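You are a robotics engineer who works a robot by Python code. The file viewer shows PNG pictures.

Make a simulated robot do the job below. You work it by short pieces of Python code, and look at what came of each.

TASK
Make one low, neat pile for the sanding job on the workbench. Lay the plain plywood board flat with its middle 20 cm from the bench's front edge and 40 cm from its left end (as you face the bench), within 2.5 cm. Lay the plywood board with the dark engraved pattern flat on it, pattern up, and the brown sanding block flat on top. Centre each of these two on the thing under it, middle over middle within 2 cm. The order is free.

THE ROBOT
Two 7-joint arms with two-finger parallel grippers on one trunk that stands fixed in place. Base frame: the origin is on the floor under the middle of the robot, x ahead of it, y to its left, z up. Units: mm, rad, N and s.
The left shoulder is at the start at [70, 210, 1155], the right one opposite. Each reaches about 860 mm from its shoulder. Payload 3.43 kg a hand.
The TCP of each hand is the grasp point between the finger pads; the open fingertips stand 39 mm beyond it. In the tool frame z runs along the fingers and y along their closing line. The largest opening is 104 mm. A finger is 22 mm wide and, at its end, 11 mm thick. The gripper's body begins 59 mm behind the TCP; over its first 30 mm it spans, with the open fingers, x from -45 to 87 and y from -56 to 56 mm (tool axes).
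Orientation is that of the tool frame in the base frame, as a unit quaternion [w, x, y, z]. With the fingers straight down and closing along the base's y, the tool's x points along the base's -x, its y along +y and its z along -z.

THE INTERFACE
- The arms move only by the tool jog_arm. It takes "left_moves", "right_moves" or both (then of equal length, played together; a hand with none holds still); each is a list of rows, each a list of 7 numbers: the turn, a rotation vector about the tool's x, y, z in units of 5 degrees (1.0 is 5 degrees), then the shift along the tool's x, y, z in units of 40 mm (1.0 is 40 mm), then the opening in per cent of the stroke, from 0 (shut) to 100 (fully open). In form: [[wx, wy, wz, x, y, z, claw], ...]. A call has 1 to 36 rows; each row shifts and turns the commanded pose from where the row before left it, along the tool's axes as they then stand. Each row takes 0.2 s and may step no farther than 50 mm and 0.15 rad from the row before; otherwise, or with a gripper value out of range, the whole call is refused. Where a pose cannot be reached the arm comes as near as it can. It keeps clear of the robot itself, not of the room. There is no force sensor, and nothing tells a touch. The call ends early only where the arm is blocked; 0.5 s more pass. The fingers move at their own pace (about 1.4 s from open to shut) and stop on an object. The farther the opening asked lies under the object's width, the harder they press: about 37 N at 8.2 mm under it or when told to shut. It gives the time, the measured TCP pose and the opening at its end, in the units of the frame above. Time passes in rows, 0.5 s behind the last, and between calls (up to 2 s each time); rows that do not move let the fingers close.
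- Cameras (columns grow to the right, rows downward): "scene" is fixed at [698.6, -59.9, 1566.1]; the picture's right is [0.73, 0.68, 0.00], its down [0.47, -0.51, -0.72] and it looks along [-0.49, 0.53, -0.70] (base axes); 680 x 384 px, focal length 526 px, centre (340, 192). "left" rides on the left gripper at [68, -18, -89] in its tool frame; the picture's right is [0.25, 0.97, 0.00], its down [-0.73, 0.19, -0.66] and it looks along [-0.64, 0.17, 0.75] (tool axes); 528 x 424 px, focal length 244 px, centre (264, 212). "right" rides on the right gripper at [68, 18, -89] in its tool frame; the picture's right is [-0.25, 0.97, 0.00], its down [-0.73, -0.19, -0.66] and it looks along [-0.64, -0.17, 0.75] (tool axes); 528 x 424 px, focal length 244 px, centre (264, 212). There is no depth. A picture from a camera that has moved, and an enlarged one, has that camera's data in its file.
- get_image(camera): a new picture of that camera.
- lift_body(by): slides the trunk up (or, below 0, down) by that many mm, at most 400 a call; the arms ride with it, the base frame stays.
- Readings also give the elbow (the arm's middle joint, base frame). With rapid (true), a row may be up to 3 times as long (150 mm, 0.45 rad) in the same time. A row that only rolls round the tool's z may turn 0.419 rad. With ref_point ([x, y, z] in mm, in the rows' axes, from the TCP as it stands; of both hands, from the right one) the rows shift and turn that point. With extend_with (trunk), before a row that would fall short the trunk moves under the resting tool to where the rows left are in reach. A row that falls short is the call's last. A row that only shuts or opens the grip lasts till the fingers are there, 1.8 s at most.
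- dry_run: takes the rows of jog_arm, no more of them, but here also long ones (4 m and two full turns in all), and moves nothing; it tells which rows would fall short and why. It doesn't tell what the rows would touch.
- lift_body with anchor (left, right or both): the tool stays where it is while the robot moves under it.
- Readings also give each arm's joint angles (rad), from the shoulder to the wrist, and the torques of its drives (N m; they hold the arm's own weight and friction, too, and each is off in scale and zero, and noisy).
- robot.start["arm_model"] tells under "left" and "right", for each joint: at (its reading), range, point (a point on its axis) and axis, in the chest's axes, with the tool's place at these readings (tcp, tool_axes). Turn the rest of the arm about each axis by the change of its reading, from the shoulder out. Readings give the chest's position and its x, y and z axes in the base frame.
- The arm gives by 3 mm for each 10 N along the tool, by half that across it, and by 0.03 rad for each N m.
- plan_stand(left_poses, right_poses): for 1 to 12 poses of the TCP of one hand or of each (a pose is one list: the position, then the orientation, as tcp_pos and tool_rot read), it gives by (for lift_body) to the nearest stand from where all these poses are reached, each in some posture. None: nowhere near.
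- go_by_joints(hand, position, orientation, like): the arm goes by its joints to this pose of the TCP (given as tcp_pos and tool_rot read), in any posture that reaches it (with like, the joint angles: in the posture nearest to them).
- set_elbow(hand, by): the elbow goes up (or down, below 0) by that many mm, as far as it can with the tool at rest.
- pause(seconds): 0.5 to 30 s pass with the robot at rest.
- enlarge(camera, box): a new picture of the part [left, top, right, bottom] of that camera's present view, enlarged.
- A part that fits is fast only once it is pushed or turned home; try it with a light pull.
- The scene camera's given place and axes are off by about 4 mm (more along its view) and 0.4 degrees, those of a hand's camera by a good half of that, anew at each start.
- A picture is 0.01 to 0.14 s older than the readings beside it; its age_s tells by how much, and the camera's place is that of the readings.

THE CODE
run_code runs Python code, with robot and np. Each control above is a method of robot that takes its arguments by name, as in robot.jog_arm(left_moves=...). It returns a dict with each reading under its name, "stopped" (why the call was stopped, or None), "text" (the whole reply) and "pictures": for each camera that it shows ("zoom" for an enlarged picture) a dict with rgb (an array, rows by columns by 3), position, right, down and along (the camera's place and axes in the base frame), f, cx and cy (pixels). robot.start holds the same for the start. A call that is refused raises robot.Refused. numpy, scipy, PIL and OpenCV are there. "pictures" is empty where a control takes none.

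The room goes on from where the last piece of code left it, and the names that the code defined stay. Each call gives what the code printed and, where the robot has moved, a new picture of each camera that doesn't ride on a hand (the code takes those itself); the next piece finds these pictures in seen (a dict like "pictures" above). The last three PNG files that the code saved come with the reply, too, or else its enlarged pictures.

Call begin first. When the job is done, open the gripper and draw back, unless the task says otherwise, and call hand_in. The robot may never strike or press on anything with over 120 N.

Request:
begin()

```text
The code runs in /workdir/runs/start0.
t: 0.0
left_tcp_pos: [345.2, 512.1, 1115.6]
left_tool_rot: [-0.001, 0.0, 1.0, -0.001]
left_gripper_width: 104.2
left_joint angles: [-0.014, 2.314, -0.028, 1.792, -1.326, 0.71, 1.878]
left_joint torques: [11.76, 11.02, 5.96, -0.76, -0.02, 0.13, -0.08]
left_elbow: [103.7, 472.3, 1394.7]
right_tcp_pos: [370.0, 74.5, 1159.7]
right_tool_rot: [-0.001, 0.001, 1.0, -0.001]
right_gripper_width: 104.1
right_joint angles: [2.553, -0.042, -1.81, 1.724, -1.072, 0.92, -2.824]
right_joint torques: [12.36, 6.35, 4.04, -5.17, 0.05, 0.11, 0.0]
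right_elbow: [268.9, -168.0, 1445.9]
trunk travel left (down, up): [-650.0, 290.0]
chest position: [2.7, 2.9, 1155.6]
chest axes: [[1.0, 0.0, -0.0026], [0.0, 1.0, -0.0023], [0.0026, 0.0023, 1.0]]
at 0 s; pictures: scene
```

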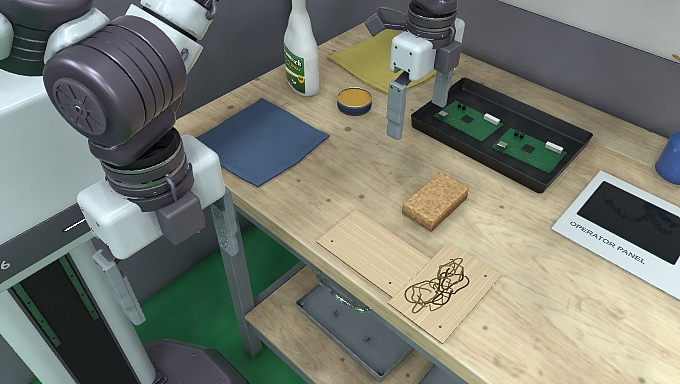

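```python
from PIL import Image
print(robot.start.keys())
print({k:v for k,v in robot.start.items() if k not in ('pictures','text')})
def save(p,name):
    Image.fromarray(p['rgb']).save(name)
s=robot.get_image(camera='scene')['pictures']['scene']
print({k:v for k,v in s.items() if k!='rgb'})
l=robot.get_image(camera='left')['pictures']['left'];save(l,'l.png')
r=robot.get_image(camera='right')['pictures']['right'];save(r,'r.png')
z=robot.enlarge(camera='scene',box=[290,160,530,360])['pictures']['zoom'];save(z,'z.png')
print({k:v for k,v in z.items() if k!='rgb'},z['rgb'].shape)
```

```text
dict_keys(['stopped', 'text', 't', 'left_tcp_pos', 'left_tool_rot', 'left_gripper_width', 'left_joint angles', 'left_joint torques', 'left_elbow', 'right_tcp_pos', 'right_tool_rot', 'right_gripper_width', 'right_joint angles', 'right_joint torques', 'right_elbow', 'trunk travel left (down, up)', 'chest position', 'chest axes', 'pictures', 'arm_model'])
{'stopped': None, 't': 0.0, 'left_tcp_pos': [345.2, 512.1, 1115.6], 'left_tool_rot': [-0.001, 0.0, 1.0, -0.001], 'left_gripper_width': 104.2, 'left_joint angles': [-0.014, 2.314, -0.028, 1.792, -1.326, 0.71, 1.878], 'left_joint torques': [11.76, 11.02, 5.96, -0.76, -0.02, 0.13, -0.08], 'left_elbow': [103.7, 472.3, 1394.7], 'right_tcp_pos': [370.0, 74.5, 1159.7], 'right_tool_rot': [-0.001, 0.001, 1.0, -0.001], 'right_gripper_width': 104.1, 'right_joint angles': [2.553, -0.042, -1.81, 1.724, -1.072, 0.92, -2.824], 'right_joint torques': [12.36, 6.35, 4.04, -5.17, 0.05, 0.11, 0.0], 'right_elbow': [268.9, -168.0, 1445.9], 'trunk travel left (down, up)': [-650.0, 290.0], 'chest position': [2.7, 2.9, 1155.6], 'chest axes': [[1.0, 0.0, -0.0026], [0.0, 1.0, -0.0023], [0.0026, 0.0023, 1.0]], 'arm_model': {'left': {'at': [-0.01361, 2.31466, -0.02845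, 1.79245, -1.32593, 0.70983, 1.87832], 'range': [[-1.15192, 2.96706], [-0.40143, 2.56563], [-2.56563, 2.56563], [0.03491, 2.51327], [-1.46608, 1.46608], [-2.00713, 2.00713], [-3.00197, 3.00197]], 'point': [[67.0, 136.1, 0.7], [67.0, 206.8, 0.9], [67.8, 285.0, 73.2], [99.9, 468.2, 241.0], [323.9, 458.2, 220.7], [339.1, 505.4, 163.4], [339.3, 505.6, 108.4]], 'axis': [[0.0, -1.0, -0.0023], [0.9999, 0.0, -0.011], [-0.0074, -0.7342, -0.6789], [-0.0365, 0.6786, -0.7336], [-0.2269, -0.7205, -0.6553], [-0.9531, 0.3028, -0.003], [-0.0043, -0.0036, 1.0]], 'slides': [False, False, False, False, False, False, False], 'tcp': [340.0, 506.2, -36.1], 'tool_axes': [[-1.0, 0.0001, -0.0043], [0.0001, 1.0, 0.0036], [0.0043, 0.0036, -1.0]]}, 'right': {'at': [2.55377, -0.04102, -1.80956, 1.72386, -1.07128, 0.91926, -2.82464], 'range': [[-1.15192, 2.96706], [-0.40143, 2.56563], [-2.56563, 2.56563], [0.03491, 2.51327], [-1.46608, 1.46608], [-2.00713, 2.00713], [-3.00197, 3.00197]], 'point': [[67.0, -141.5, 0.1], [67.0, -212.2, -0.1], [125.8, -208.1, 88.7], [268.3, -168.9, 290.8], [305.5, 49.6, 251.0], [362.9, 68.6, 205.5], [363.2, 68.8, 150.5]], 'axis': [[0.0, -1.0, -0.0023], [0.8336, 0.0013, -0.5524], [0.552, 0.0391, 0.833], [-0.8153, 0.2351, 0.5292], [0.5722, 0.1867, 0.7986], [-0.3125, 0.9499, 0.0018], [0.0049, 0.0035, -1.0]], 'slides': [False, False, False, False, False, False, False], 'tcp': [363.9, 69.3, 6.0], 'tool_axes': [[-1.0, -0.0008, -0.0049], [-0.0008, 1.0, 0.0035], [0.0049, 0.0035, -1.0]]}}}
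{'position': array([ 698.6,  -59.9, 1566.1]), 'right': array([0.7337, 0.6795, 0.    ]), 'down': array([ 0.4741, -0.5119, -0.7164]), 'along': array([-0.4868,  0.5256, -0.6977]), 'f': 526.1, 'cx': 340.0, 'cy': 192.0, 'age_s': 0.073}
{'position': array([ 698.6,  -59.9, 1566.1]), 'right': array([0.7337, 0.6795, 0.    ]), 'down': array([ 0.4741, -0.5119, -0.7164]), 'along': array([-0.4868,  0.5256, -0.6977]), 'f': 1010.1, 'cx': 205.6, 'cy': 61.4, 'age_s': 0.073} (384, 680, 3)
at 0 s; pictures: l.png, r.png, z.png
```

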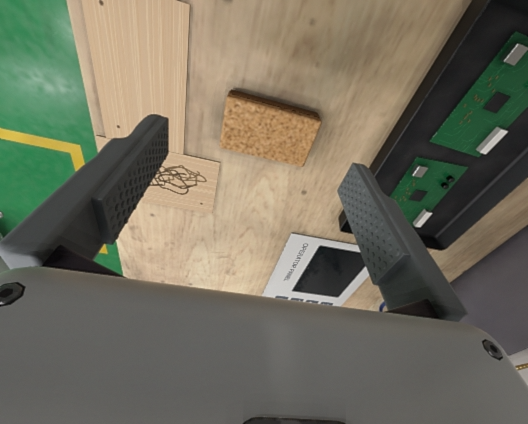

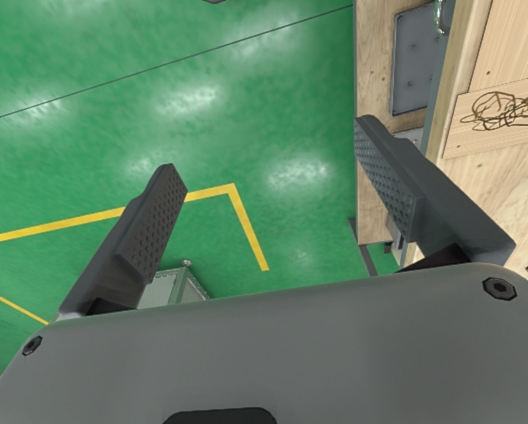

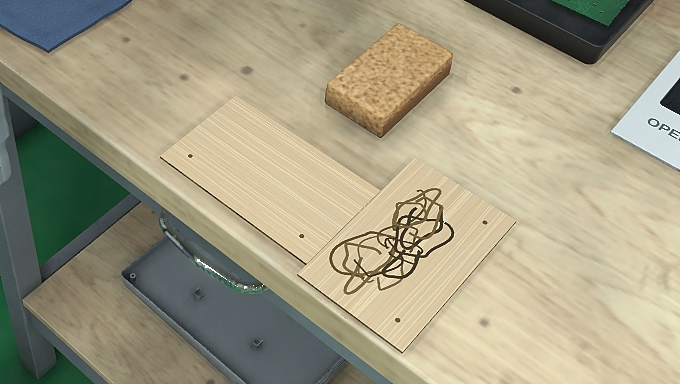

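```python
import cv2
from scipy.spatial.transform import Rotation as R
def ray(p,u,v):
    d=np.array(p['along'])+np.array(p['right'])*(u-p['cx'])/p['f']+np.array(p['down'])*(v-p['cy'])/p['f']
    return np.array(p['position'],float),d/np.linalg.norm(d)
def onz(p,u,v,z):
    o,d=ray(p,u,v);return o+d*(z-o[2])/d[2]
def proj(p,X):
    d=np.array(X,float)-p['position'];w=d@p['along']
    return np.array([p['cx']+p['f']*(d@p['right'])/w,p['cy']+p['f']*(d@p['down'])/w])
def tri(obs):
    A=np.zeros((3,3));b=np.zeros(3);rs=[]
    for p,u,v in obs:
        o,d=ray(p,u,v);M=np.eye(3)-np.outer(d,d);A+=M;b+=M@o;rs.append((o,M))
    X=np.linalg.solve(A,b)
    return X,[round(float(np.linalg.norm(M@(X-o))),1) for o,M in rs]
np.set_printoptions(precision=3,suppress=True)
z0=z
print({k:v for k,v in l.items() if k!='rgb'})
zl=robot.enlarge(camera='left',box=[60,0,340,230])['pictures']['zoom'];save(zl,'zl.png')
zr=robot.enlarge(camera='right',box=[388,30,528,190])['pictures']['zoom'];save(zr,'zr.png')
zs=robot.enlarge(camera='scene',box=[150,0,430,230])['pictures']['zoom'];save(zs,'zs.png')
print(zl['rgb'].shape,zr['rgb'].shape)
```

```text
{'position': array([ 279.8,  493.5, 1204.3]), 'right': array([-0.254,  0.967, -0.001]), 'down': array([0.73 , 0.192, 0.656]), 'along': array([ 0.635,  0.166, -0.755]), 'f': 243.8, 'cx': 264.0, 'cy': 212.0, 'age_s': 0.044}
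(424, 528, 3) (424, 528, 3)
at 0 s; pictures: zl.png, zr.png, zs.png
```

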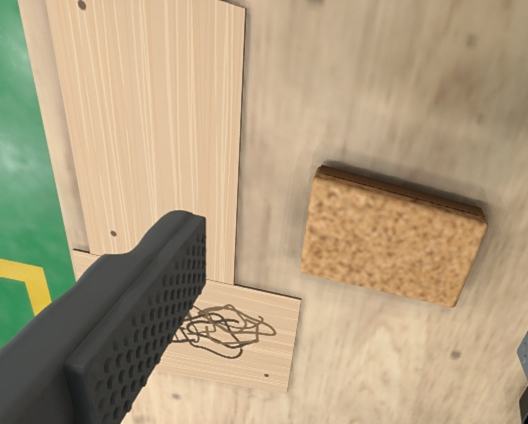

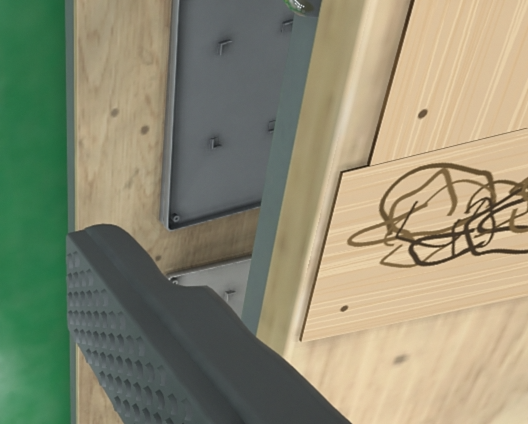

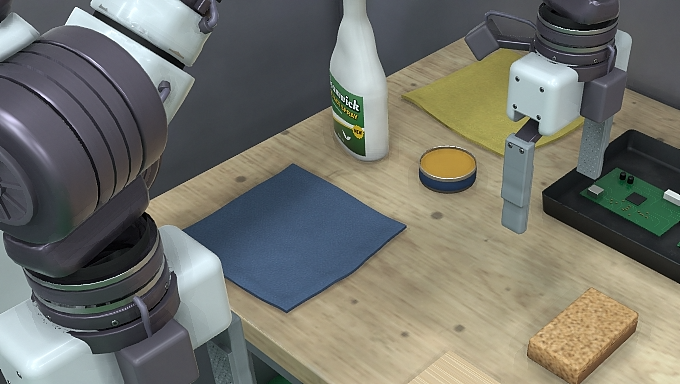

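```python
pts={
'plain BL':[(z0,234,96),(zl,245,8)],
'plain hole1':[(z0,190,156),(zl,82,5)],
'plain hole2':[(z0,302,236),(zl,114,233),(zr,423,114)],
'pat FL':[(z0,297,275),(zl,73,249),(zr,341,172)],
'pat BL':[(z0,415,158),(zl,301,299)],
'pat BR':[(z0,517,223),(zl,289,391)],
'pat FR':[(z0,402,352),(zr,301,341)],
'pat holeB':[(z0,485,222),(zl,266,375)],
'pat holeF':[(z0,397,320),(zr,344,308)],
'blk FL':[(z0,326,88),(zl,316,176)],
'blk BL':[(z0,399,23),(zl,487,224)],
'blk BR':[(z0,452,55),(zl,455,306)],
'blk FR':[(z0,380,122),(zl,302,269)],
}
for k,v in pts.items(): print(k,*tri(v))
```

```text
plain BL [294.724 423.593 908.586] [6.7, 6.7]
plain hole1 [314.393 344.725 908.468] [6.5, 6.5]
plain hole2 [436.374 344.748 907.838] [6.5, 5.5, 3.1]
pat FL [455.788 315.054 906.196] [6.6, 5.9, 2.6]
pat BL [452.662 474.408 908.754] [4.6, 4.6]
pat BR [549.728 476.993 903.875] [4.1, 4.1]
pat FR [548.523 309.095 913.482] [0.4, 0.4]
pat holeB [531.829 456.234 909.136] [4.3, 4.3]
pat holeF [531.29  326.916 915.083] [0.1, 0.1]
blk FL [358.444 472.069 929.247] [5.9, 5.9]
blk BL [358.608 576.09  938.255] [3.4, 3.4]
blk BR [416.577 577.872 934.614] [4.1, 4.1]
blk FR [416.808 472.032 929.638] [6.2, 6.2]
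at 0 s; pictures: none, as the robot has not moved
```

```python
for nm,(u,v) in dict(e1=(160,197),e2=(250,153),e3=(330,113),e4=(462,40),cloth1=(293,164),cloth2=(406,227),cloth3=(287,311),tin=(447,180),bottle=(363,150),tray=(545,205)).items():
    print(nm,onz(zs,u,v,906))
for nm,(u,v) in dict(f1=(0,62),f2=(160,172),f3=(400,365),tray=(592,64),panel=(612,131)).items():
    print(nm,onz(z0,u,v,906))
state={}
def upd(r):
    for k in r:
        if k not in('pictures','text'): state[k]=r[k]
    return r
upd(robot.start)
def Q2R(q): return R.from_quat([q[1],q[2],q[3],q[0]])
def R2Q(r):
    q=r.as_quat();return [q[3],q[0],q[1],q[2]]
def pose(h): return np.array(state[h+'_tcp_pos'],float),Q2R(state[h+'_tool_rot'])
DOWN=R.from_matrix(np.diag([-1.,1,-1]))
def Rz(d): return R.from_euler('z',d,degrees=True)
def Ry(d): return R.from_euler('y',d,degrees=True)
def Rx(d): return R.from_euler('x',d,degrees=True)
claw={'left':100,'right':100}
def rows_to(p0,r0,p1,r1,c,step=30,astep=0.1):
    p1=np.array(p1,float)
    rv=(r0.inv()*r1).as_rotvec()
    n=max(1,int(np.ceil(np.linalg.norm(p1-p0)/step)),int(np.ceil(np.linalg.norm(rv)/astep)))
    rows=[];r=r0
    for i in range(n):
        d=r.inv().apply((p1-p0)/n)
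        rows.append([*(np.degrees(rv/n)/5),*(d/40),c]);r=r*R.from_rotvec(rv/n)
    return [[float(x) for x in w] for w in rows]
def show(h):
    p,r=pose(h)
    print(h,'t',state['t'],'pos',p,'rot-from-down(deg)',np.degrees((r*DOWN.inv()).as_rotvec()),'w',state[h+'_gripper_width'],'stopped',state['stopped'])
def move(h,p1,r1=None,c=None,step=30,astep=0.1,verbose=True,**kw):
    p0,r0=pose(h)
    if r1 is None:r1=r0
    if c is not None: claw[h]=c
    rows=rows_to(p0,r0,p1,r1,claw[h],step,astep)
    for i in range(0,len(rows),36):
        res=upd(robot.jog_arm(**{h+'_moves':rows[i:i+36]},**kw))
        if res['stopped']: print(res['text']);break
    if verbose: show(h)
    return res
def dry(h,p1,r1):
    p0,r0=pose(h)
    rows=rows_to(p0,r0,p1,r1,claw[h],49,0.149)
    print(robot.dry_run(**{h+'_moves':rows})['text'])
def img(c,name=None):
    p=robot.get_image(camera=c)['pictures'][c]
    if name: save(p,name)
    return p
def zoom(c,box,name=None):
    p=robot.enlarge(camera=c,box=[int(b) for b in box])['pictures']['zoom']
    if name: save(p,name)
    return p
dry('left',[400,400,1100],Ry(30)*DOWN)
dry('left',[400,400,1100],Ry(-30)*DOWN)
print((Ry(30)*DOWN).apply([0,0,1]))
```

```text
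e1 [-156.921  375.594  906.   ]
e2 [-151.135  515.539  906.   ]
e3 [-147.091  657.5    906.   ]
e4 [-154.723  952.257  906.   ]
cloth1 [-89.29 537.58 906.  ]
cloth2 [112.254 542.034 906.   ]
cloth3 [118.755 347.336 906.   ]
tin [ 83.757 648.528 906.   ]
bottle [-45.228 623.429 906.   ]
tray [208.838 691.583 906.   ]
f1 [ 97.375 306.009 906.   ]
f2 [300.562 313.358 906.   ]
f3 [551.764 303.409 906.   ]
tray [505.241 680.098 906.   ]
panel [558.163 614.914 906.   ]
left hand would fall short: row 3, 4 (row 3: joint 2, 5 at its end (1 is at the shoulder); short by 7.0 mm and 0.035 rad; another posture of the arm reaches the last pose; with extend_with the robot looks for a place from which the rows are in reach)
every row is in reach
[-0.5    0.    -0.866]
at 0 s; pictures: scene
```

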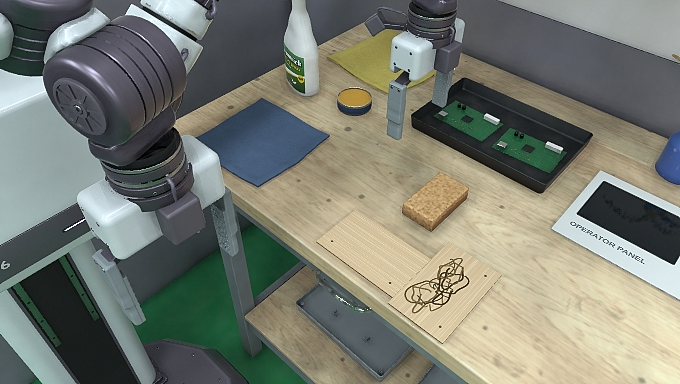

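```python
views=[]
def view(name=None):
    p=img('left',name);p['tcp']=pose('left');views.append(p);return p
l['tcp']=pose('left');views.append(l)
move('left',[300,400,1090],DOWN);view('v1.png')
move('left',[430,400,1070],DOWN);view('v2.png')
move('left',[220,420,1090],DOWN);view('v3.png')
print(state['left_joint angles'],state['left_elbow'])
```

```text
left t 2.3 pos [ 302.   399.2 1089.3] rot-from-down(deg) [-0.115  0.115  0.   ] w 104.2 stopped None
left t 4.5 pos [ 430.1  400.  1070.3] rot-from-down(deg) [ 0.    -0.229  0.   ] w 104.2 stopped None
left t 6.6 pos [ 219.5  419.2 1091.6] rot-from-down(deg) [ 0.115  0.115 -0.115] w 104.2 stopped None
[0.494, 2.346, -0.18, 2.447, -1.237, 0.726, 2.302] [-18.9, 469.8, 1383.4]
at 7 s; pictures: scene, v1.png, v2.png, v3.png
```

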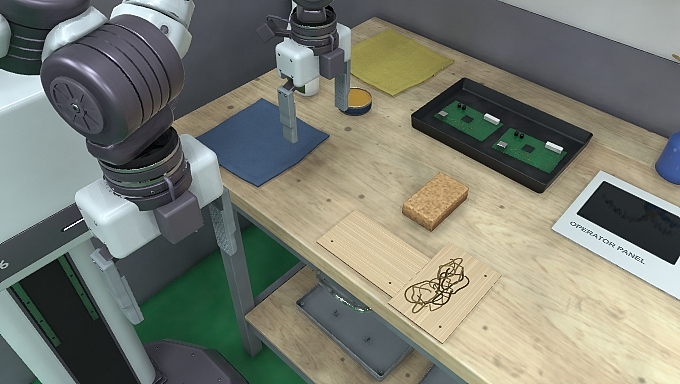

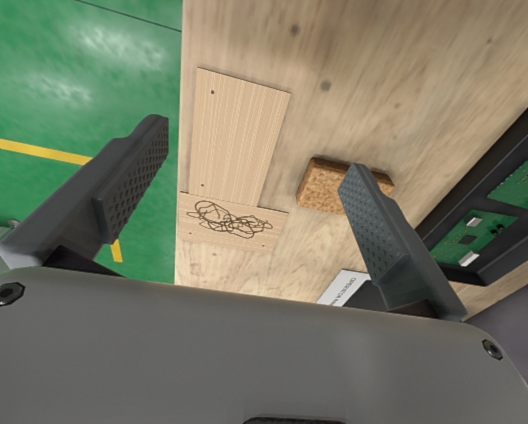

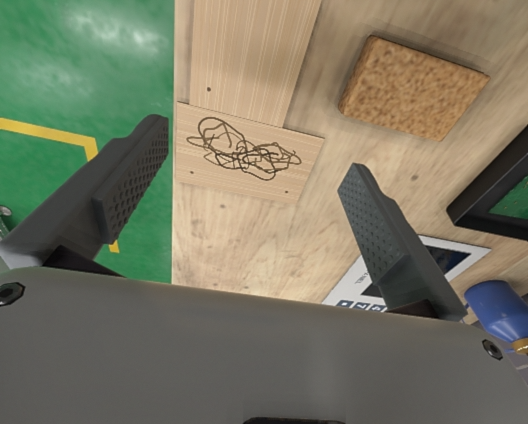

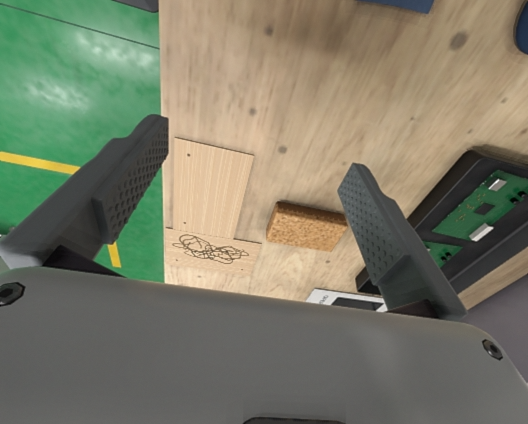

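```python
def zview(box,name=None):
    p=zoom('left',box,name);p['tcp']=pose('left');views.append(p);return p
move('left',[340,400,1040],DOWN);a1=zview([150,10,390,203],'a1.png');view()
move('left',[490,400,1040],DOWN);a2=zview([130,0,370,193],'a2.png');view()
dry('left',[440,450,1060],Rz(60)*DOWN)
dry('left',[440,450,1060],Rz(-60)*DOWN)
dry('left',[440,450,1060],Rz(90)*DOWN)
dry('left',[440,450,1060],Rz(-90)*DOWN)
print(state['left_joint angles'],state['left_elbow'])
```

```text
left t 8.3 pos [ 338.5  400.7 1037.4] rot-from-down(deg) [ 0.115 -0.115  0.   ] w 104.2 stopped None
left t 10.1 pos [ 491.9  398.7 1040.5] rot-from-down(deg) [0.115 0.    0.   ] w 104.2 stopped None
left hand would fall short: row 8 (row 8: joint 5, 7 at its end (1 is at the shoulder); short by 7.0 mm and 0.105 rad; another posture of the arm reaches the last pose; with extend_with the robot looks for a place from which the rows are in reach)
every row is in reach
left hand would fall short: row 7, 8, 9, 10, 11 (row 7: joint 5, 7 at its end (1 is at the shoulder); short by 4.0 mm and 0.087 rad; another posture of the arm reaches the last pose; with extend_with the robot looks for a place from which the rows are in reach)
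every row is in reach
[-0.62, 2.424, 0.452, 1.676, -1.124, 0.614, 2.281] [251.9, 433.5, 1365.5]
at 10 s; pictures: scene, a1.png, a2.png
```

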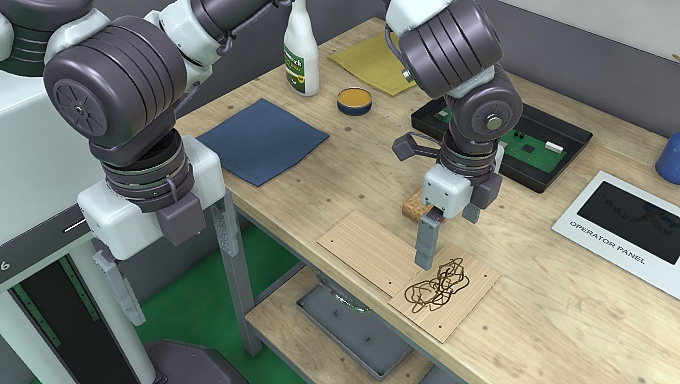

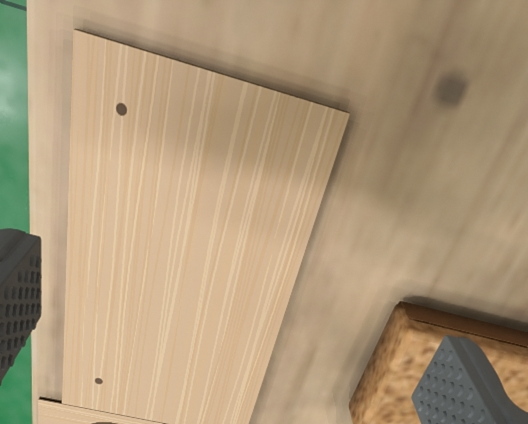

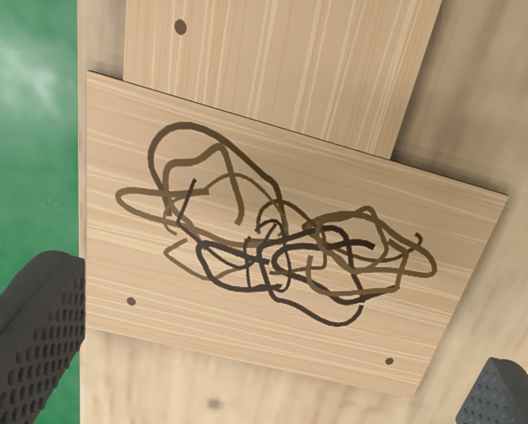

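```python
move('left',[440,440,1060],Rz(-45)*DOWN);view();
move('left',[440,400,1060],Rz(-90)*DOWN);view('b1.png');b1=zview([100,0,420,257])
move('left',[300,420,1080],Rz(-135)*DOWN);view('b2.png')
move('left',[300,440,1110],Rz(-175)*DOWN);view('b3.png')
print(state['left_joint angles'],state['left_elbow'])
```

```text
left t 12.2 pos [ 437.8  442.4 1060.2] rot-from-down(deg) [ -0.235   0.    -45.028] w 104.2 stopped None
left t 14.8 pos [ 439.5  398.4 1061.1] rot-from-down(deg) [ -0.127   0.127 -89.595] w 104.2 stopped None
left t 16.9 pos [ 297.7  421.7 1078.6] rot-from-down(deg) [   0.439   -0.293 -135.333] w 104.2 stopped None
left t 18.7 pos [ 302.9  440.7 1110.3] rot-from-down(deg) [   0.35    0.35 -175.07] w 104.2 stopped None
[0.171, 2.321, 0.005, 2.155, -1.265, 0.71, -0.85] [60.2, 468.7, 1398.4]
at 19 s; pictures: scene, b1.png, b2.png, b3.png
```

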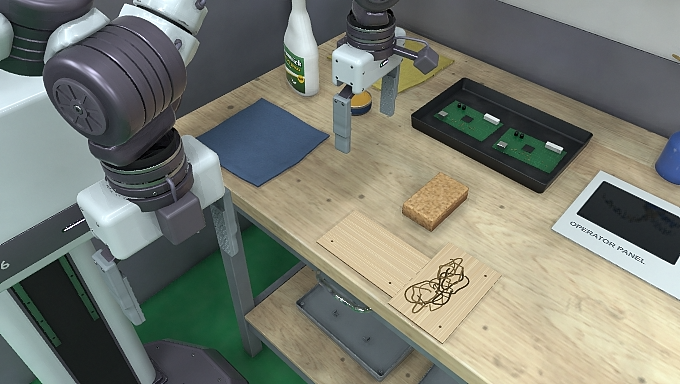

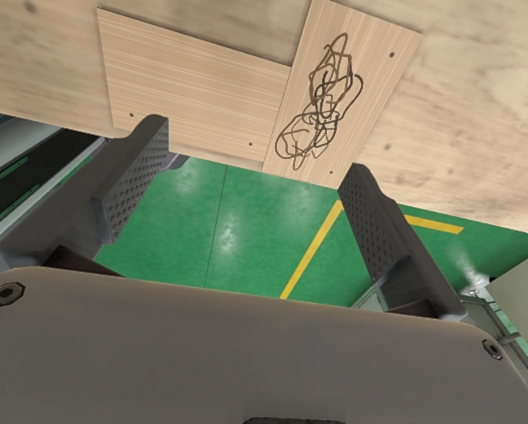

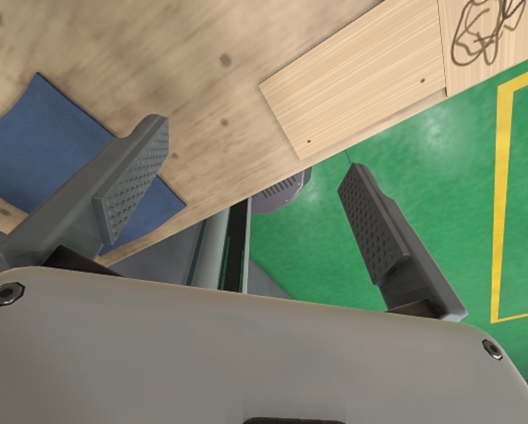

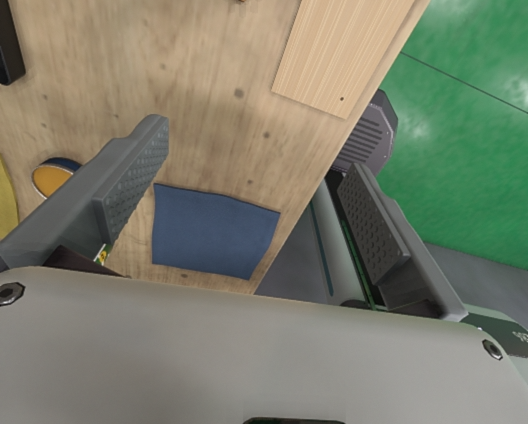

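```python
def ortho(p,x0,x1,y0,y1,z,res=0.5):
    xs=np.arange(x0,x1,res);ys=np.arange(y1,y0,-res)
    X,Y=np.meshgrid(xs,ys);P=np.stack([X,Y,np.full_like(X,z)],-1)-p['position']
    w=P@p['along'];w=np.where(w>1,w,1e-3)
    u=p['cx']+p['f']*(P@p['right'])/w;v=p['cy']+p['f']*(P@p['down'])/w
    return cv2.remap(p['rgb'],(u-0.5).astype(np.float32),(v-0.5).astype(np.float32),cv2.INTER_CUBIC)
ims=[ortho(p,260,600,280,520,908,1.0) for p in views]
print(len(ims))
while len(ims)%4: ims.append(ims[0]*0)
Image.fromarray(np.vstack([np.hstack(ims[i:i+4]) for i in range(0,len(ims),4)])).save('o.png')
for p in views: print(p['f'],p['cx'],p['cy'],p['position'],p['tcp'][1].inv().apply(p['position']-p['tcp'][0]))
```

```text
13
243.8 264.0 212.0 [ 279.8  493.5 1204.3] [ 65.577 -18.777 -88.532]
243.8 264.0 212.0 [ 234.8  382.2 1178.5] [ 67.378 -17.178 -89.031]
243.8 264.0 212.0 [ 362.9  382.8 1159.3] [ 66.843 -17.2   -89.268]
243.8 264.0 212.0 [ 153.4  402.5 1182.3] [ 66.248 -16.651 -90.601]
535.7 250.8 443.8 [ 271.4  381.7 1128. ] [ 66.919 -18.819 -90.772]
243.8 264.0 212.0 [ 271.4  381.7 1128. ] [ 66.919 -18.819 -90.772]
535.7 294.8 465.7 [ 423.9  381.4 1129.8] [ 68.    -17.121 -89.334]
243.8 264.0 212.0 [ 423.9  381.4 1129.8] [ 68.    -17.121 -89.334]
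243.8 264.0 212.0 [ 379.   478.8 1151.2] [ 67.169 -16.209 -91.044]
243.8 264.0 212.0 [ 421.8  467.5 1150.1] [ 69.224 -17.463 -88.95 ]
402.3 270.6 349.8 [ 421.8  467.5 1150.1] [ 69.224 -17.463 -88.95 ]
243.8 264.0 212.0 [ 333.7  482.4 1167.3] [ 68.632 -17.333 -88.529]
243.8 264.0 212.0 [ 369.   464.7 1201. ] [ 68.295 -18.578 -90.346]
at 19 s; pictures: o.png
```

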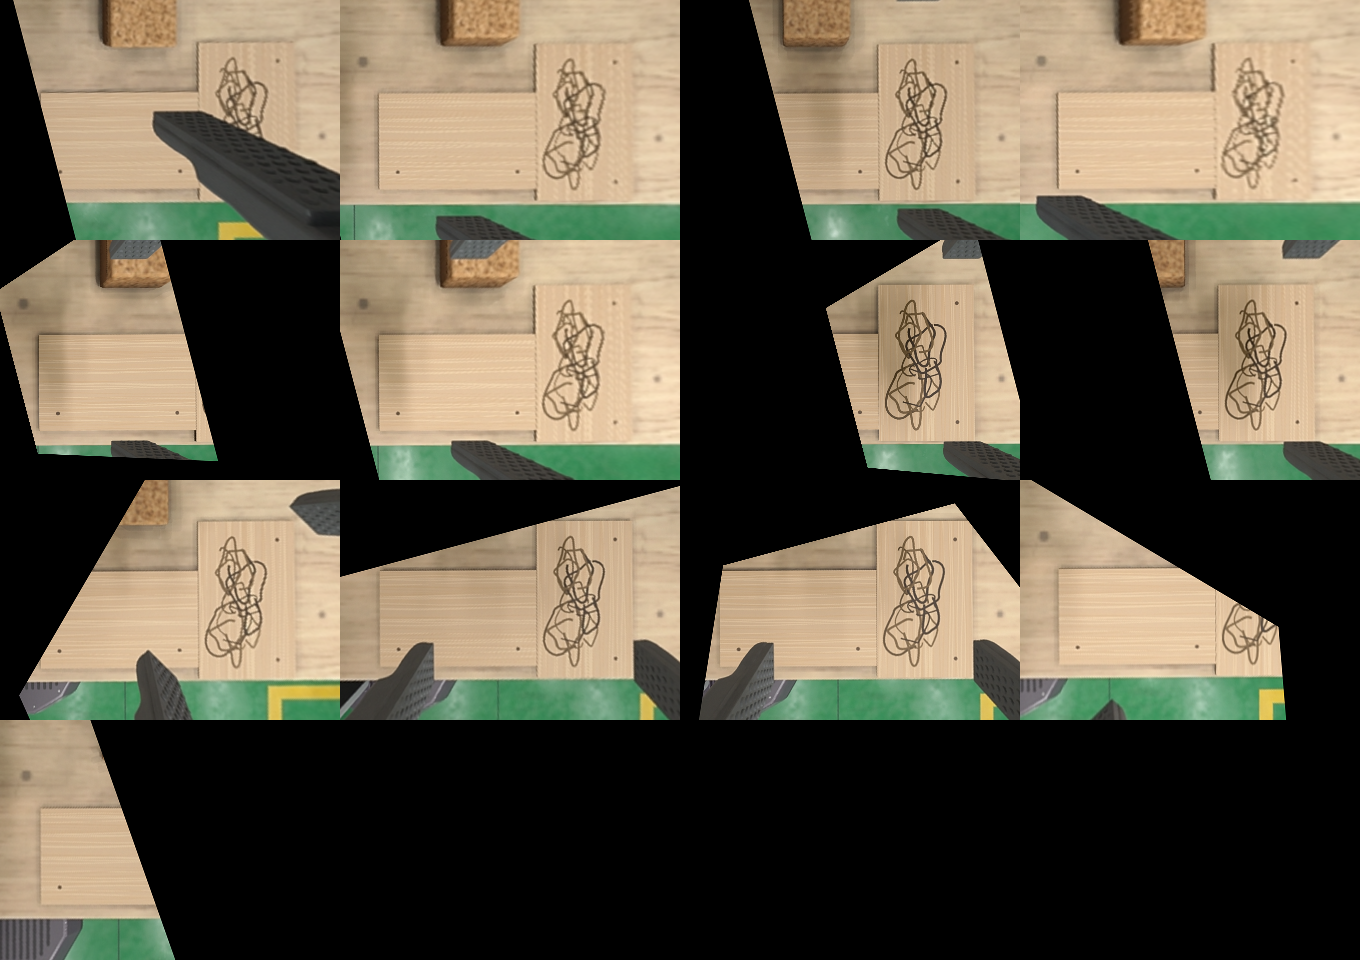

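```python
from scipy.optimize import least_squares
from scipy import ndimage as ndi
def blob(p,X,rad,search=5):
    res=0.25;h=search+rad*3
    o=ortho(p,X[0]-h,X[0]+h,X[1]-h,X[1]+h,X[2],res).astype(float)
    if o.sum(-1).min()<20: return None
    g=o.mean(-1)
    d=ndi.gaussian_filter(g,rad*2.0/res)-ndi.gaussian_filter(g,rad*0.6/res)
    n=d.shape[0];yy,xx=np.mgrid[:n,:d.shape[1]];c=h/res
    m=np.hypot(xx-c,yy-c)<search/res
    dd=np.where(m,d,-99);i,j=np.unravel_index(dd.argmax(),d.shape)
    if np.hypot(j-c,i-c)>search/res-2 or (o[...,0]-o[...,2]).mean()<20 or np.percentile(o[...,0]-o[...,2],8)<12: return None
    w=np.clip(d-0.5*d[i,j],0,None)*(np.hypot(xx-j,yy-i)<rad*1.5/res)
    jj=(w*xx).sum()/w.sum();ii=(w*yy).sum()/w.sum()
    P=np.array([X[0]-h+jj*res,X[1]+h-ii*res,X[2]])
    return proj(p,P),P,d[i,j]
marks={'H1':([318.5,348.5,908],2),'H2':([437.5,349,908],2),'H3':([535,340,908],2),'H4':([535,459,908],2),'K1':([284,458,905],4),'K2':([582,384,905],3)}
obs=[]
for k,(X,rad) in marks.items():
    for i,p in enumerate(views):
        b=blob(p,X,rad)
        if b is not None: print(k,i,b[1][:2],round(b[2],1));obs.append((k,i,b[0],b[2]))
```

```text
H1 1 [317.333 348.353] 51.9
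H1 3 [316.913 349.12 ] 52.8
H1 4 [317.487 347.035] 54.8
H1 5 [317.498 347.045] 56.8
H1 9 [318.11 351.19] 51.0
H2 0 [439.666 349.321] 48.5
H2 1 [437.039 348.83 ] 49.0
H2 2 [439.592 348.839] 53.6
H2 3 [436.44 349.84] 46.2
H2 4 [436.765 347.778] 56.3
H2 5 [436.807 347.763] 57.4
H2 8 [439.112 350.342] 53.6
H2 9 [437.513 351.697] 51.9
H2 10 [437.498 351.77 ] 56.1
H3 1 [535.286 338.521] 38.8
H3 2 [537.434 339.024] 48.9
H3 3 [534.47  340.158] 36.7
H3 5 [534.757 338.153] 43.5
H3 6 [536.989 338.394] 56.8
H3 7 [536.938 338.391] 56.7
H3 8 [537.45  340.677] 48.4
H3 9 [535.166 341.931] 52.7
H3 10 [535.144 341.964] 56.1
H4 0 [537.208 459.576] 39.7
H4 1 [534.508 458.212] 39.4
H4 2 [536.448 458.17 ] 49.2
H4 3 [532.493 459.236] 34.6
H4 5 [533.63  457.113] 40.9
H4 6 [536.25 457.33] 58.9
H4 7 [536.236 457.304] 58.3
H4 8 [536.619 460.69 ] 57.7
H4 9 [534.63  461.082] 54.3
H4 10 [534.616 461.061] 57.4
K1 1 [283.315 459.494] 26.9
K1 3 [282.404 460.215] 30.3
K1 4 [283.18  457.685] 24.8
K1 5 [283.193 457.739] 26.3
K2 0 [584.664 383.226] 30.4
K2 1 [581.837 382.125] 31.2
K2 2 [583.683 382.452] 30.8
K2 3 [580.207 383.5  ] 30.7
K2 5 [580.823 381.339] 33.6
K2 7 [583.204 381.691] 33.1
K2 8 [584.036 384.49 ] 32.5
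K2 9 [581.536 385.242] 30.6
K2 10 [581.493 385.265] 30.8
at 19 s; pictures: none, as the robot has not moved
```

```python
def axes(p): return np.stack([p['right'],p['down'],p['along']],1)
def corr(p,m,e=None):
    q=dict(p);A=axes(p);U,_,Vt=np.linalg.svd(A);A=U@Vt
    pos=p['position']+A@m[:3];A=A@R.from_rotvec(m[3:]/1000).as_matrix()
    if e is not None: pos=pos+e[:3];A=R.from_rotvec(e[3:]/1000).as_matrix()@A
    q['position']=pos;q['right'],q['down'],q['along']=A.T;return q
def BA(obs,views,marks):
    keys=list(marks);grp={}
    gi=[grp.setdefault(tuple(np.round(p['position'],1)),len(grp)) for p in views]
    n=len(grp)
    def unpack(x): return x[:6],x[6:8],x[8:8+2*len(keys)].reshape(-1,2),x[8+2*len(keys):].reshape(-1,6)
    def f(x):
        m,zz,P,E=unpack(x);r=[]
        cv=[corr(p,m,E[g]) for p,g in zip(views,gi)]
        for k,i,uv,_ in obs:
            X=[*P[keys.index(k)],zz[0] if k[0]=='H' else zz[1]]
            r+=list((proj(cv[i],X)-uv)/(0.3 if k[0]=='H' else 0.5)*min(1,(244/views[i]['f'])**.5))
        r+=list(m[:3]/2)+list(m[3:]/3)+list((E[:,:3]/0.7).ravel())+list((E[:,3:]/1.5).ravel())
        return np.array(r)
    x0=np.r_[np.zeros(6),908,905,np.array([marks[k][0][:2] for k in keys]).ravel(),np.zeros(6*n)]
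    so=least_squares(f,x0);cov=np.linalg.inv(so.jac.T@so.jac);sd=np.sqrt(np.diag(cov))
    m,zz,P,E=unpack(so.x)
    print('cost',so.cost,len(obs),'m',m,'sd',sd[:6],'z',zz,sd[6:8]);print(dict(zip(keys,P)));print(E)
    return m,zz,dict(zip(keys,P)),[corr(p,m,E[g]) for p,g in zip(views,gi)]
M,zz,PP,cv=BA(obs,views,marks)
```

```text
cost 7.8571015183463775 46 m [ 1.515  0.286  0.278 -0.331 -0.095  2.351] sd [0.761 1.447 1.592 1.754 2.085 2.202] z [904.309 901.243] [2.243 2.385]
{'H1': array([318.774, 349.403]), 'H2': array([440.106, 349.815]), 'H3': array([539.45 , 339.664]), 'H4': array([538.998, 460.815]), 'K1': array([284.213, 462.075]), 'K2': array([586.688, 383.646])}
[[-0.419  0.076 -0.337  0.291  0.859 -0.231]
 [ 0.225 -0.185  0.015 -0.301 -0.136  0.986]
 [-0.402 -0.222  0.196 -0.12   0.224 -0.237]
 [-0.265 -0.431  0.222 -0.286 -0.435 -0.64 ]
 [ 0.557  0.892 -0.011  0.919 -0.329 -0.511]
 [ 0.384  0.264  0.315  0.269 -0.572  0.215]
 [-0.513 -0.391 -0.671 -0.119  0.946 -0.746]
 [ 0.433 -0.005  0.271 -0.177 -0.363  0.7  ]
 [ 0.     0.     0.     0.     0.     0.   ]
 [ 0.     0.     0.     0.     0.     0.   ]]
at 19 s; pictures: none, as the robot has not moved
```

```python
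cmd={'left':pose('left')};errs=[]
def mv(p1,r1=None,c=None,step=30,astep=0.1,h='left',verbose=True,**kw):
    p0,r0=cmd[h]
    if r1 is None:r1=r0
    if c is not None: claw[h]=c
    p1=np.array(p1,float)
    rows=rows_to(p0,r0,p1,r1,claw[h],step,astep)
    for i in range(0,len(rows),36):
        res=upd(robot.jog_arm(**{h+'_moves':rows[i:i+36]},**kw))
        if res['stopped']: print('STOPPED',res['text']);cmd[h]=pose(h);return res
    cmd[h]=(p1,r1)
    p,r=pose(h);e=np.r_[p-p1,np.degrees((r*r1.inv()).as_rotvec())];errs.append(e)
    if verbose: print('t',state['t'],'pos',p,'err',e,'w',state[h+'_gripper_width'],'tq',state[h+'_joint torques'])
    return res
mv([190,440,1110],Rz(-175)*DOWN);c1=view('c1.png');c1z=zview([80,140,330,340],'c1z.png')
print(state['left_joint angles'],state['left_elbow'],state['chest position'])
```

```text
t 20.2 pos [ 191.4  438.4 1111.8] err [ 1.4   -1.6    1.8    0.204  0.582  0.044] w 104.2 tq [-0.14, 7.38, 5.22, -1.04, -0.09, 0.15, -0.17]
[0.606, 2.416, -0.272, 2.405, -1.316, 0.791, -0.925] [-53.4, 450.8, 1385.4] [2.3, 2.5, 1155.3]
at 20 s; pictures: scene, c1.png, c1z.png
```

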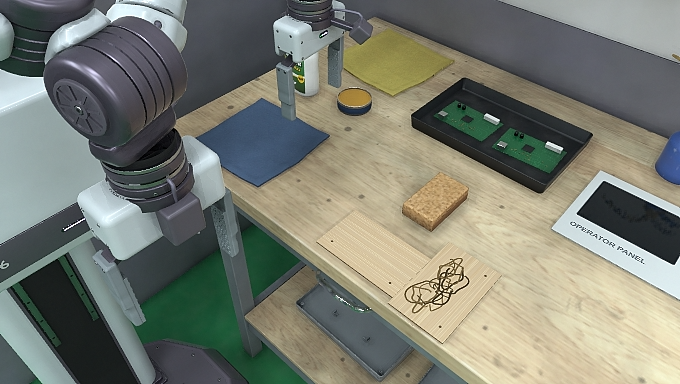

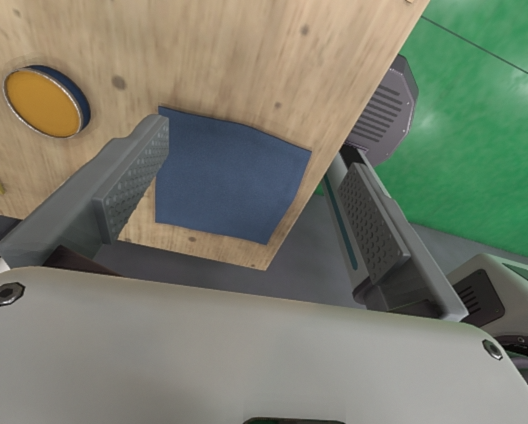

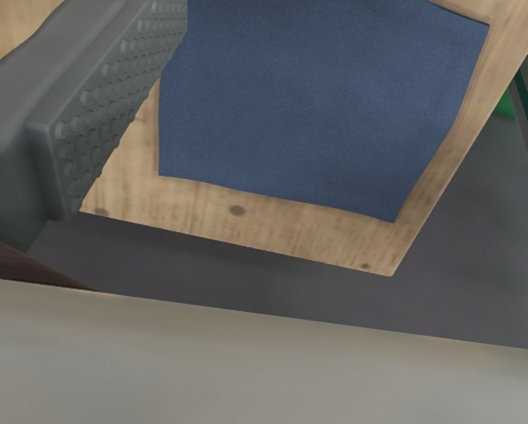

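```python
q=corr(c1z,M)
for uv in [(393,276),(80,211),(527,55)]: print(onz(q,*uv,901))
q=corr(c1,M)
for uv in [(0,215),(428,0)]: print(onz(q,*uv,901))
q=cv[1]
for uv in [(182,0),(174,282)]: print(onz(q,*uv,901))
mv([300,420,1100],Rz(-90)*DOWN,astep=0.14)
mv([378,381,1040],DOWN,astep=0.14);view()
mv([378,381,990],DOWN);d1=view('d1.png');d1z=zview([100,20,420,277],'d1z.png')
```

```text
[-143.263  314.777  901.   ]
[-146.655  602.576  901.   ]
[121.057 315.944 901.   ]
[-148.774  786.624  901.   ]
[306.478 318.47  901.   ]
[252.52  315.001 901.   ]
[694.025 315.308 901.   ]
t 22.8 pos [ 300.6  419.8 1100.4] err [ 0.6   -0.2    0.4    0.081  0.729  0.162] w 104.2 tq [8.68, 8.74, 5.17, -1.01, -0.06, 0.28, -0.12]
t 25.6 pos [ 376.7  379.8 1040. ] err [-1.3   -1.2    0.     0.115  0.458  0.229] w 104.2 tq [15.12, 7.57, 5.37, -0.33, -0.08, -0.02, -0.11]
t 26.5 pos [375.8 380.3 988.9] err [-2.2   -0.7   -1.1    0.115  0.573  0.   ] w 104.2 tq [15.94, 7.47, 5.77, 0.17, -0.08, 0.13, -0.04]
at 27 s; pictures: scene, d1.png, d1z.png
```

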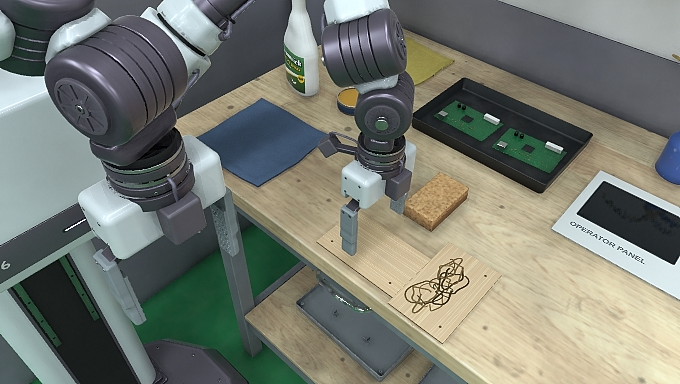

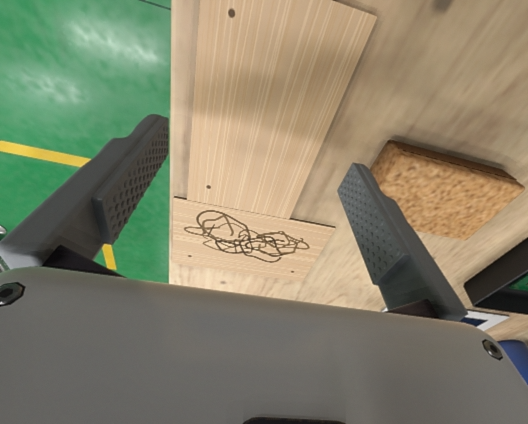

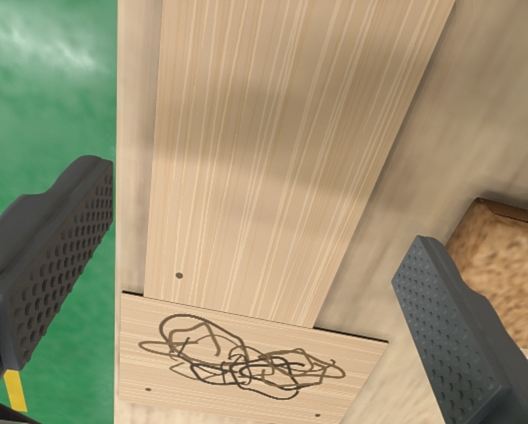

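```python
def recal(n=4):
    e=np.mean(errs[-n:],0);p,r=cmd['left'];cmd['left']=(p+e[:3],R.from_rotvec(np.radians(e[3:]))*r);errs.clear();print('recal',e)
recal()
mv([378,381,962],DOWN);d2=view('d2.png');d2z=zview([120,60,400,285],'d2z.png')
def allobs():
    obs=[]
    for k,(X,rad) in marks.items():
        X=[*PP[k],zz[0] if k[0]=='H' else zz[1]]
        for i,p in enumerate(views):
            b=blob(corr(p,M),X,rad,4)
            if b is not None and b[2]>20: obs.append((k,i,b[0],b[2]))
    return obs
obs=allobs()
M,zz,PP,cv=BA(obs,views,marks)
o=np.vstack([ortho(cv[i],285,475,305,450,zz[0],0.25) for i in (-2,-4)]);Image.fromarray(o).save('o.png')
```

```text
recal [-0.375 -0.925  0.275  0.129  0.586  0.109]
t 27.3 pos [376.5 380.7 960.4] err [-1.5   -0.3   -1.6   -0.344  0.229  0.115] w 104.2 tq [16.52, 7.44, 5.49, 0.51, -0.08, 0.11, -0.04]
cost 12.737024302348178 67 m [ 1.682  0.311  0.241 -0.051 -0.095  2.999] sd [0.519 1.36  1.544 1.494 1.846 1.913] z [903.327 900.183] [2.148 2.214]
{'H1': array([318.538, 349.259]), 'H2': array([440.173, 349.595]), 'H3': array([539.817, 339.329]), 'H4': array([539.457, 460.901]), 'K1': array([283.966, 462.454]), 'K2': array([587.31 , 383.431])}
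[[-0.508  0.093 -0.351  0.332  0.976 -0.262]
 [-0.012 -0.342 -0.029 -0.476  0.168  0.775]
 [-0.436 -0.438  0.148 -0.385  0.309 -0.425]
 [-0.623 -0.514  0.165 -0.375 -0.083 -0.827]
 [ 0.386  0.703 -0.22   0.788 -0.023 -0.774]
 [ 0.476 -0.006  0.185 -0.028 -0.603  0.014]
 [-0.621 -0.412 -0.758 -0.122  1.125 -0.813]
 [ 0.3   -0.009  0.08  -0.113 -0.209  0.741]
 [ 0.17   0.016  0.168 -0.078 -0.308 -0.039]
 [-0.055 -0.066 -0.11  -0.023  0.056  0.104]
 [-0.    -0.     0.     0.     0.     0.   ]
 [ 0.176  1.112  0.151  1.256 -0.327  0.978]
 [ 0.645 -0.105  0.535 -0.36  -0.834  0.507]
 [ 0.102 -0.033  0.036  0.112 -0.176 -0.575]]
at 27 s; pictures: scene, d2.png, d2z.png, o.png
```

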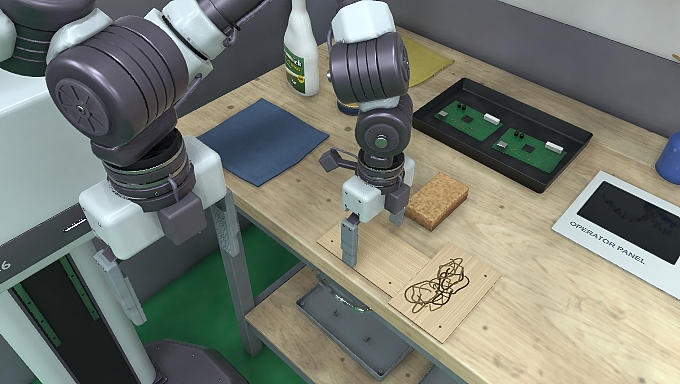

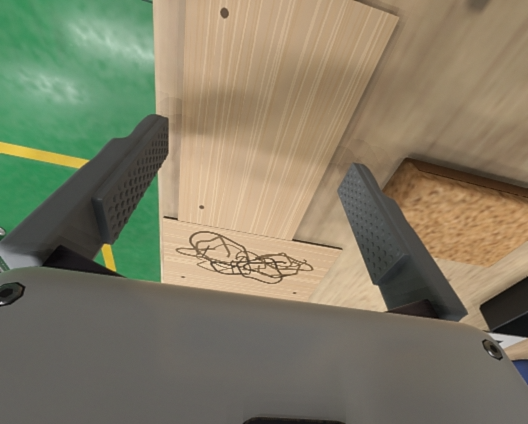

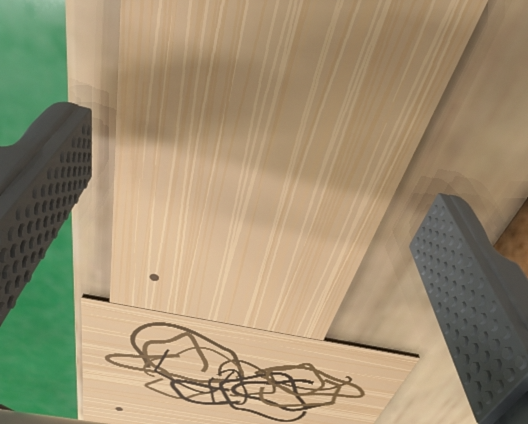

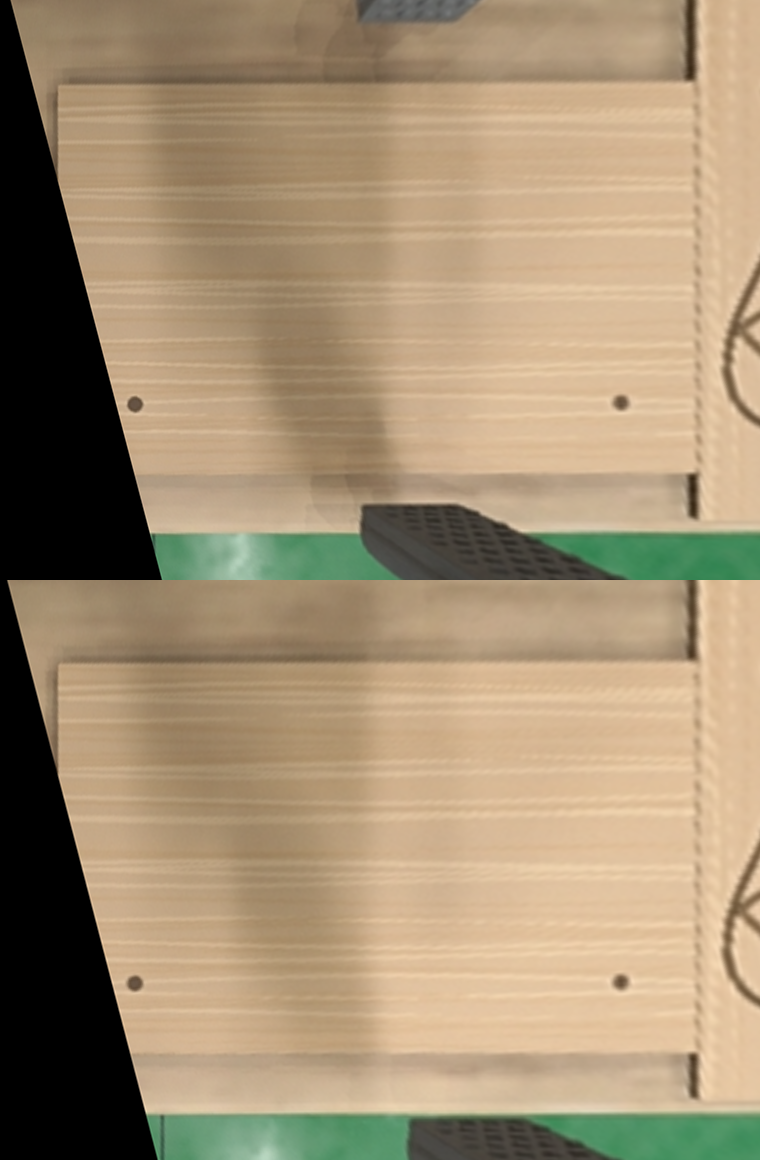

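```python
q=cv[-1]
for uv in [(91,110),(91,174),(443,194),(410,247)]: print(onz(q,*uv,961-39))
mv([379.5,380.7,947],DOWN)
e1=zoom('left',[125,85,215,185],'e1.png');e2=zoom('left',[300,130,390,230],'e2.png');img('left','e0.png')
```

```text
[367.278 329.179 922.   ]
[387.218 329.26  922.   ]
[366.261 436.02  922.   ]
[387.621 435.081 922.   ]
t 27.9 pos [380.  381.7 946.3] err [ 0.5    1.    -0.7   -0.344  0.229  0.   ] w 104.2 tq [16.95, 7.31, 5.88, 0.87, -0.1, 0.05, 0.04]
at 28 s; pictures: scene, e1.png, e2.png, e0.png
```

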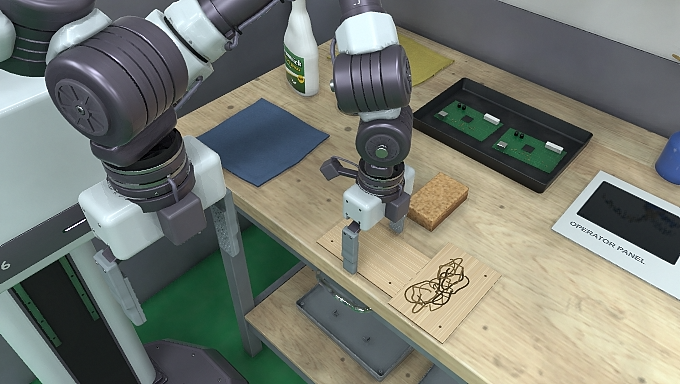

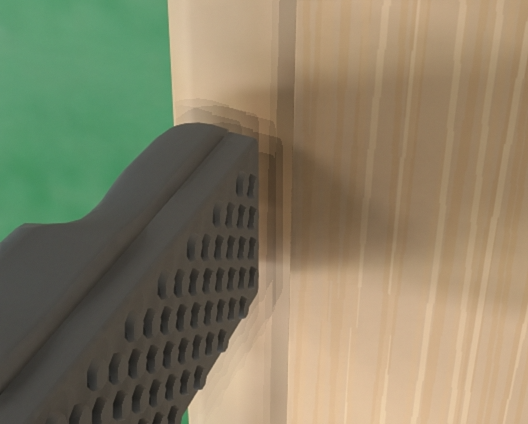

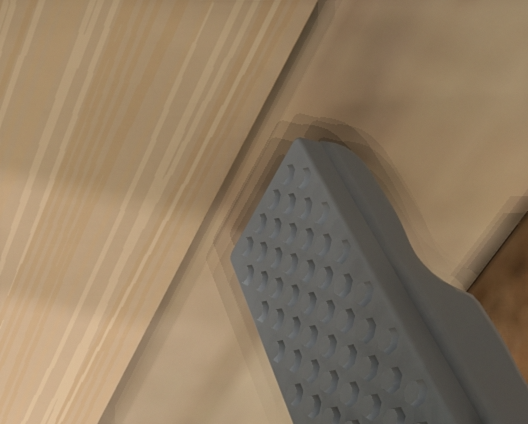

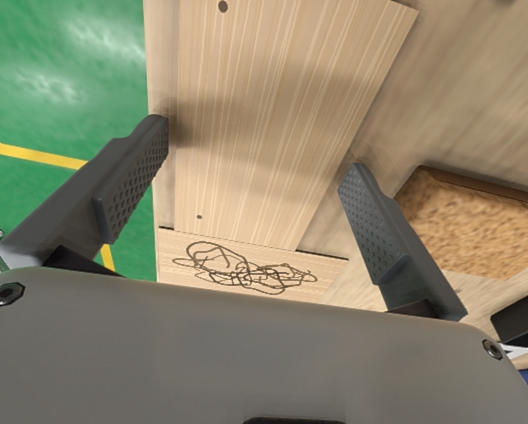

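```python
def gaps(zt,zb,e1,e2,l_tip,l_edge,r_tip,r_edge):
    a=corr(e1,M);b=corr(e2,M)
    print(onz(a,*l_tip,zt),onz(a,*l_edge,zb),onz(b,*r_edge,zb),onz(b,*r_tip,zt))
gaps(907.5,903.3,e1,e2,(257,210),(293,210),(266,198),(218,198))
def holeuv(p,X):
    b=blob(corr(p,M),X,2,6);return b[0]
# camera height over board from 2 holes' image positions
def camh():
    p=img('left');q=corr(p,M);a=blob(q,[*PP['H2'],zz[0]],2,6)
    z_=zoom('left',[175,190,225,230]);q=corr(z_,M);b=blob(q,[*PP['H2'],zz[0]],2,3)
    return a[0],None if b is None else b[0]
print(camh())
for z in [945,943.5,942]:
    mv([379.5,379.9,z],DOWN);print(camh())
e1=zoom('left',[125,85,215,185],'e1.png');e2=zoom('left',[300,130,390,230],'e2.png')
```

```text
[379.221 327.851 907.5  ] [380.17  331.326 903.3  ] [383.489 430.252 903.3  ] [379.465 435.051 907.5  ]
(array([199.507, 217.003]), array([258.309, 285.489]))
t 28.6 pos [378.4 379.6 944.9] err [-1.1   -0.3   -0.1    0.115 -0.115  0.115] w 104.2 tq [16.93, 8.31, 5.71, 0.81, 0.06, 0.14, 0.0]
(array([200.035, 219.612]), None)
t 29.0 pos [378.9 379.8 943.9] err [-0.6   -0.1    0.4    0.115 -0.115  0.   ] w 104.2 tq [16.12, 7.31, 5.92, 0.19, 0.08, -0.01, -0.2]
(array([199.95, 219.65]), None)
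t 29.7 pos [379.2 379.8 941.5] err [-0.3   -0.1   -0.5    0.115 -0.115  0.115] w 104.2 tq [15.89, 7.34, 5.65, 0.42, 0.14, 0.0, -0.16]
(array([199.469, 221.828]), None)
at 30 s; pictures: scene, e1.png, e2.png
```

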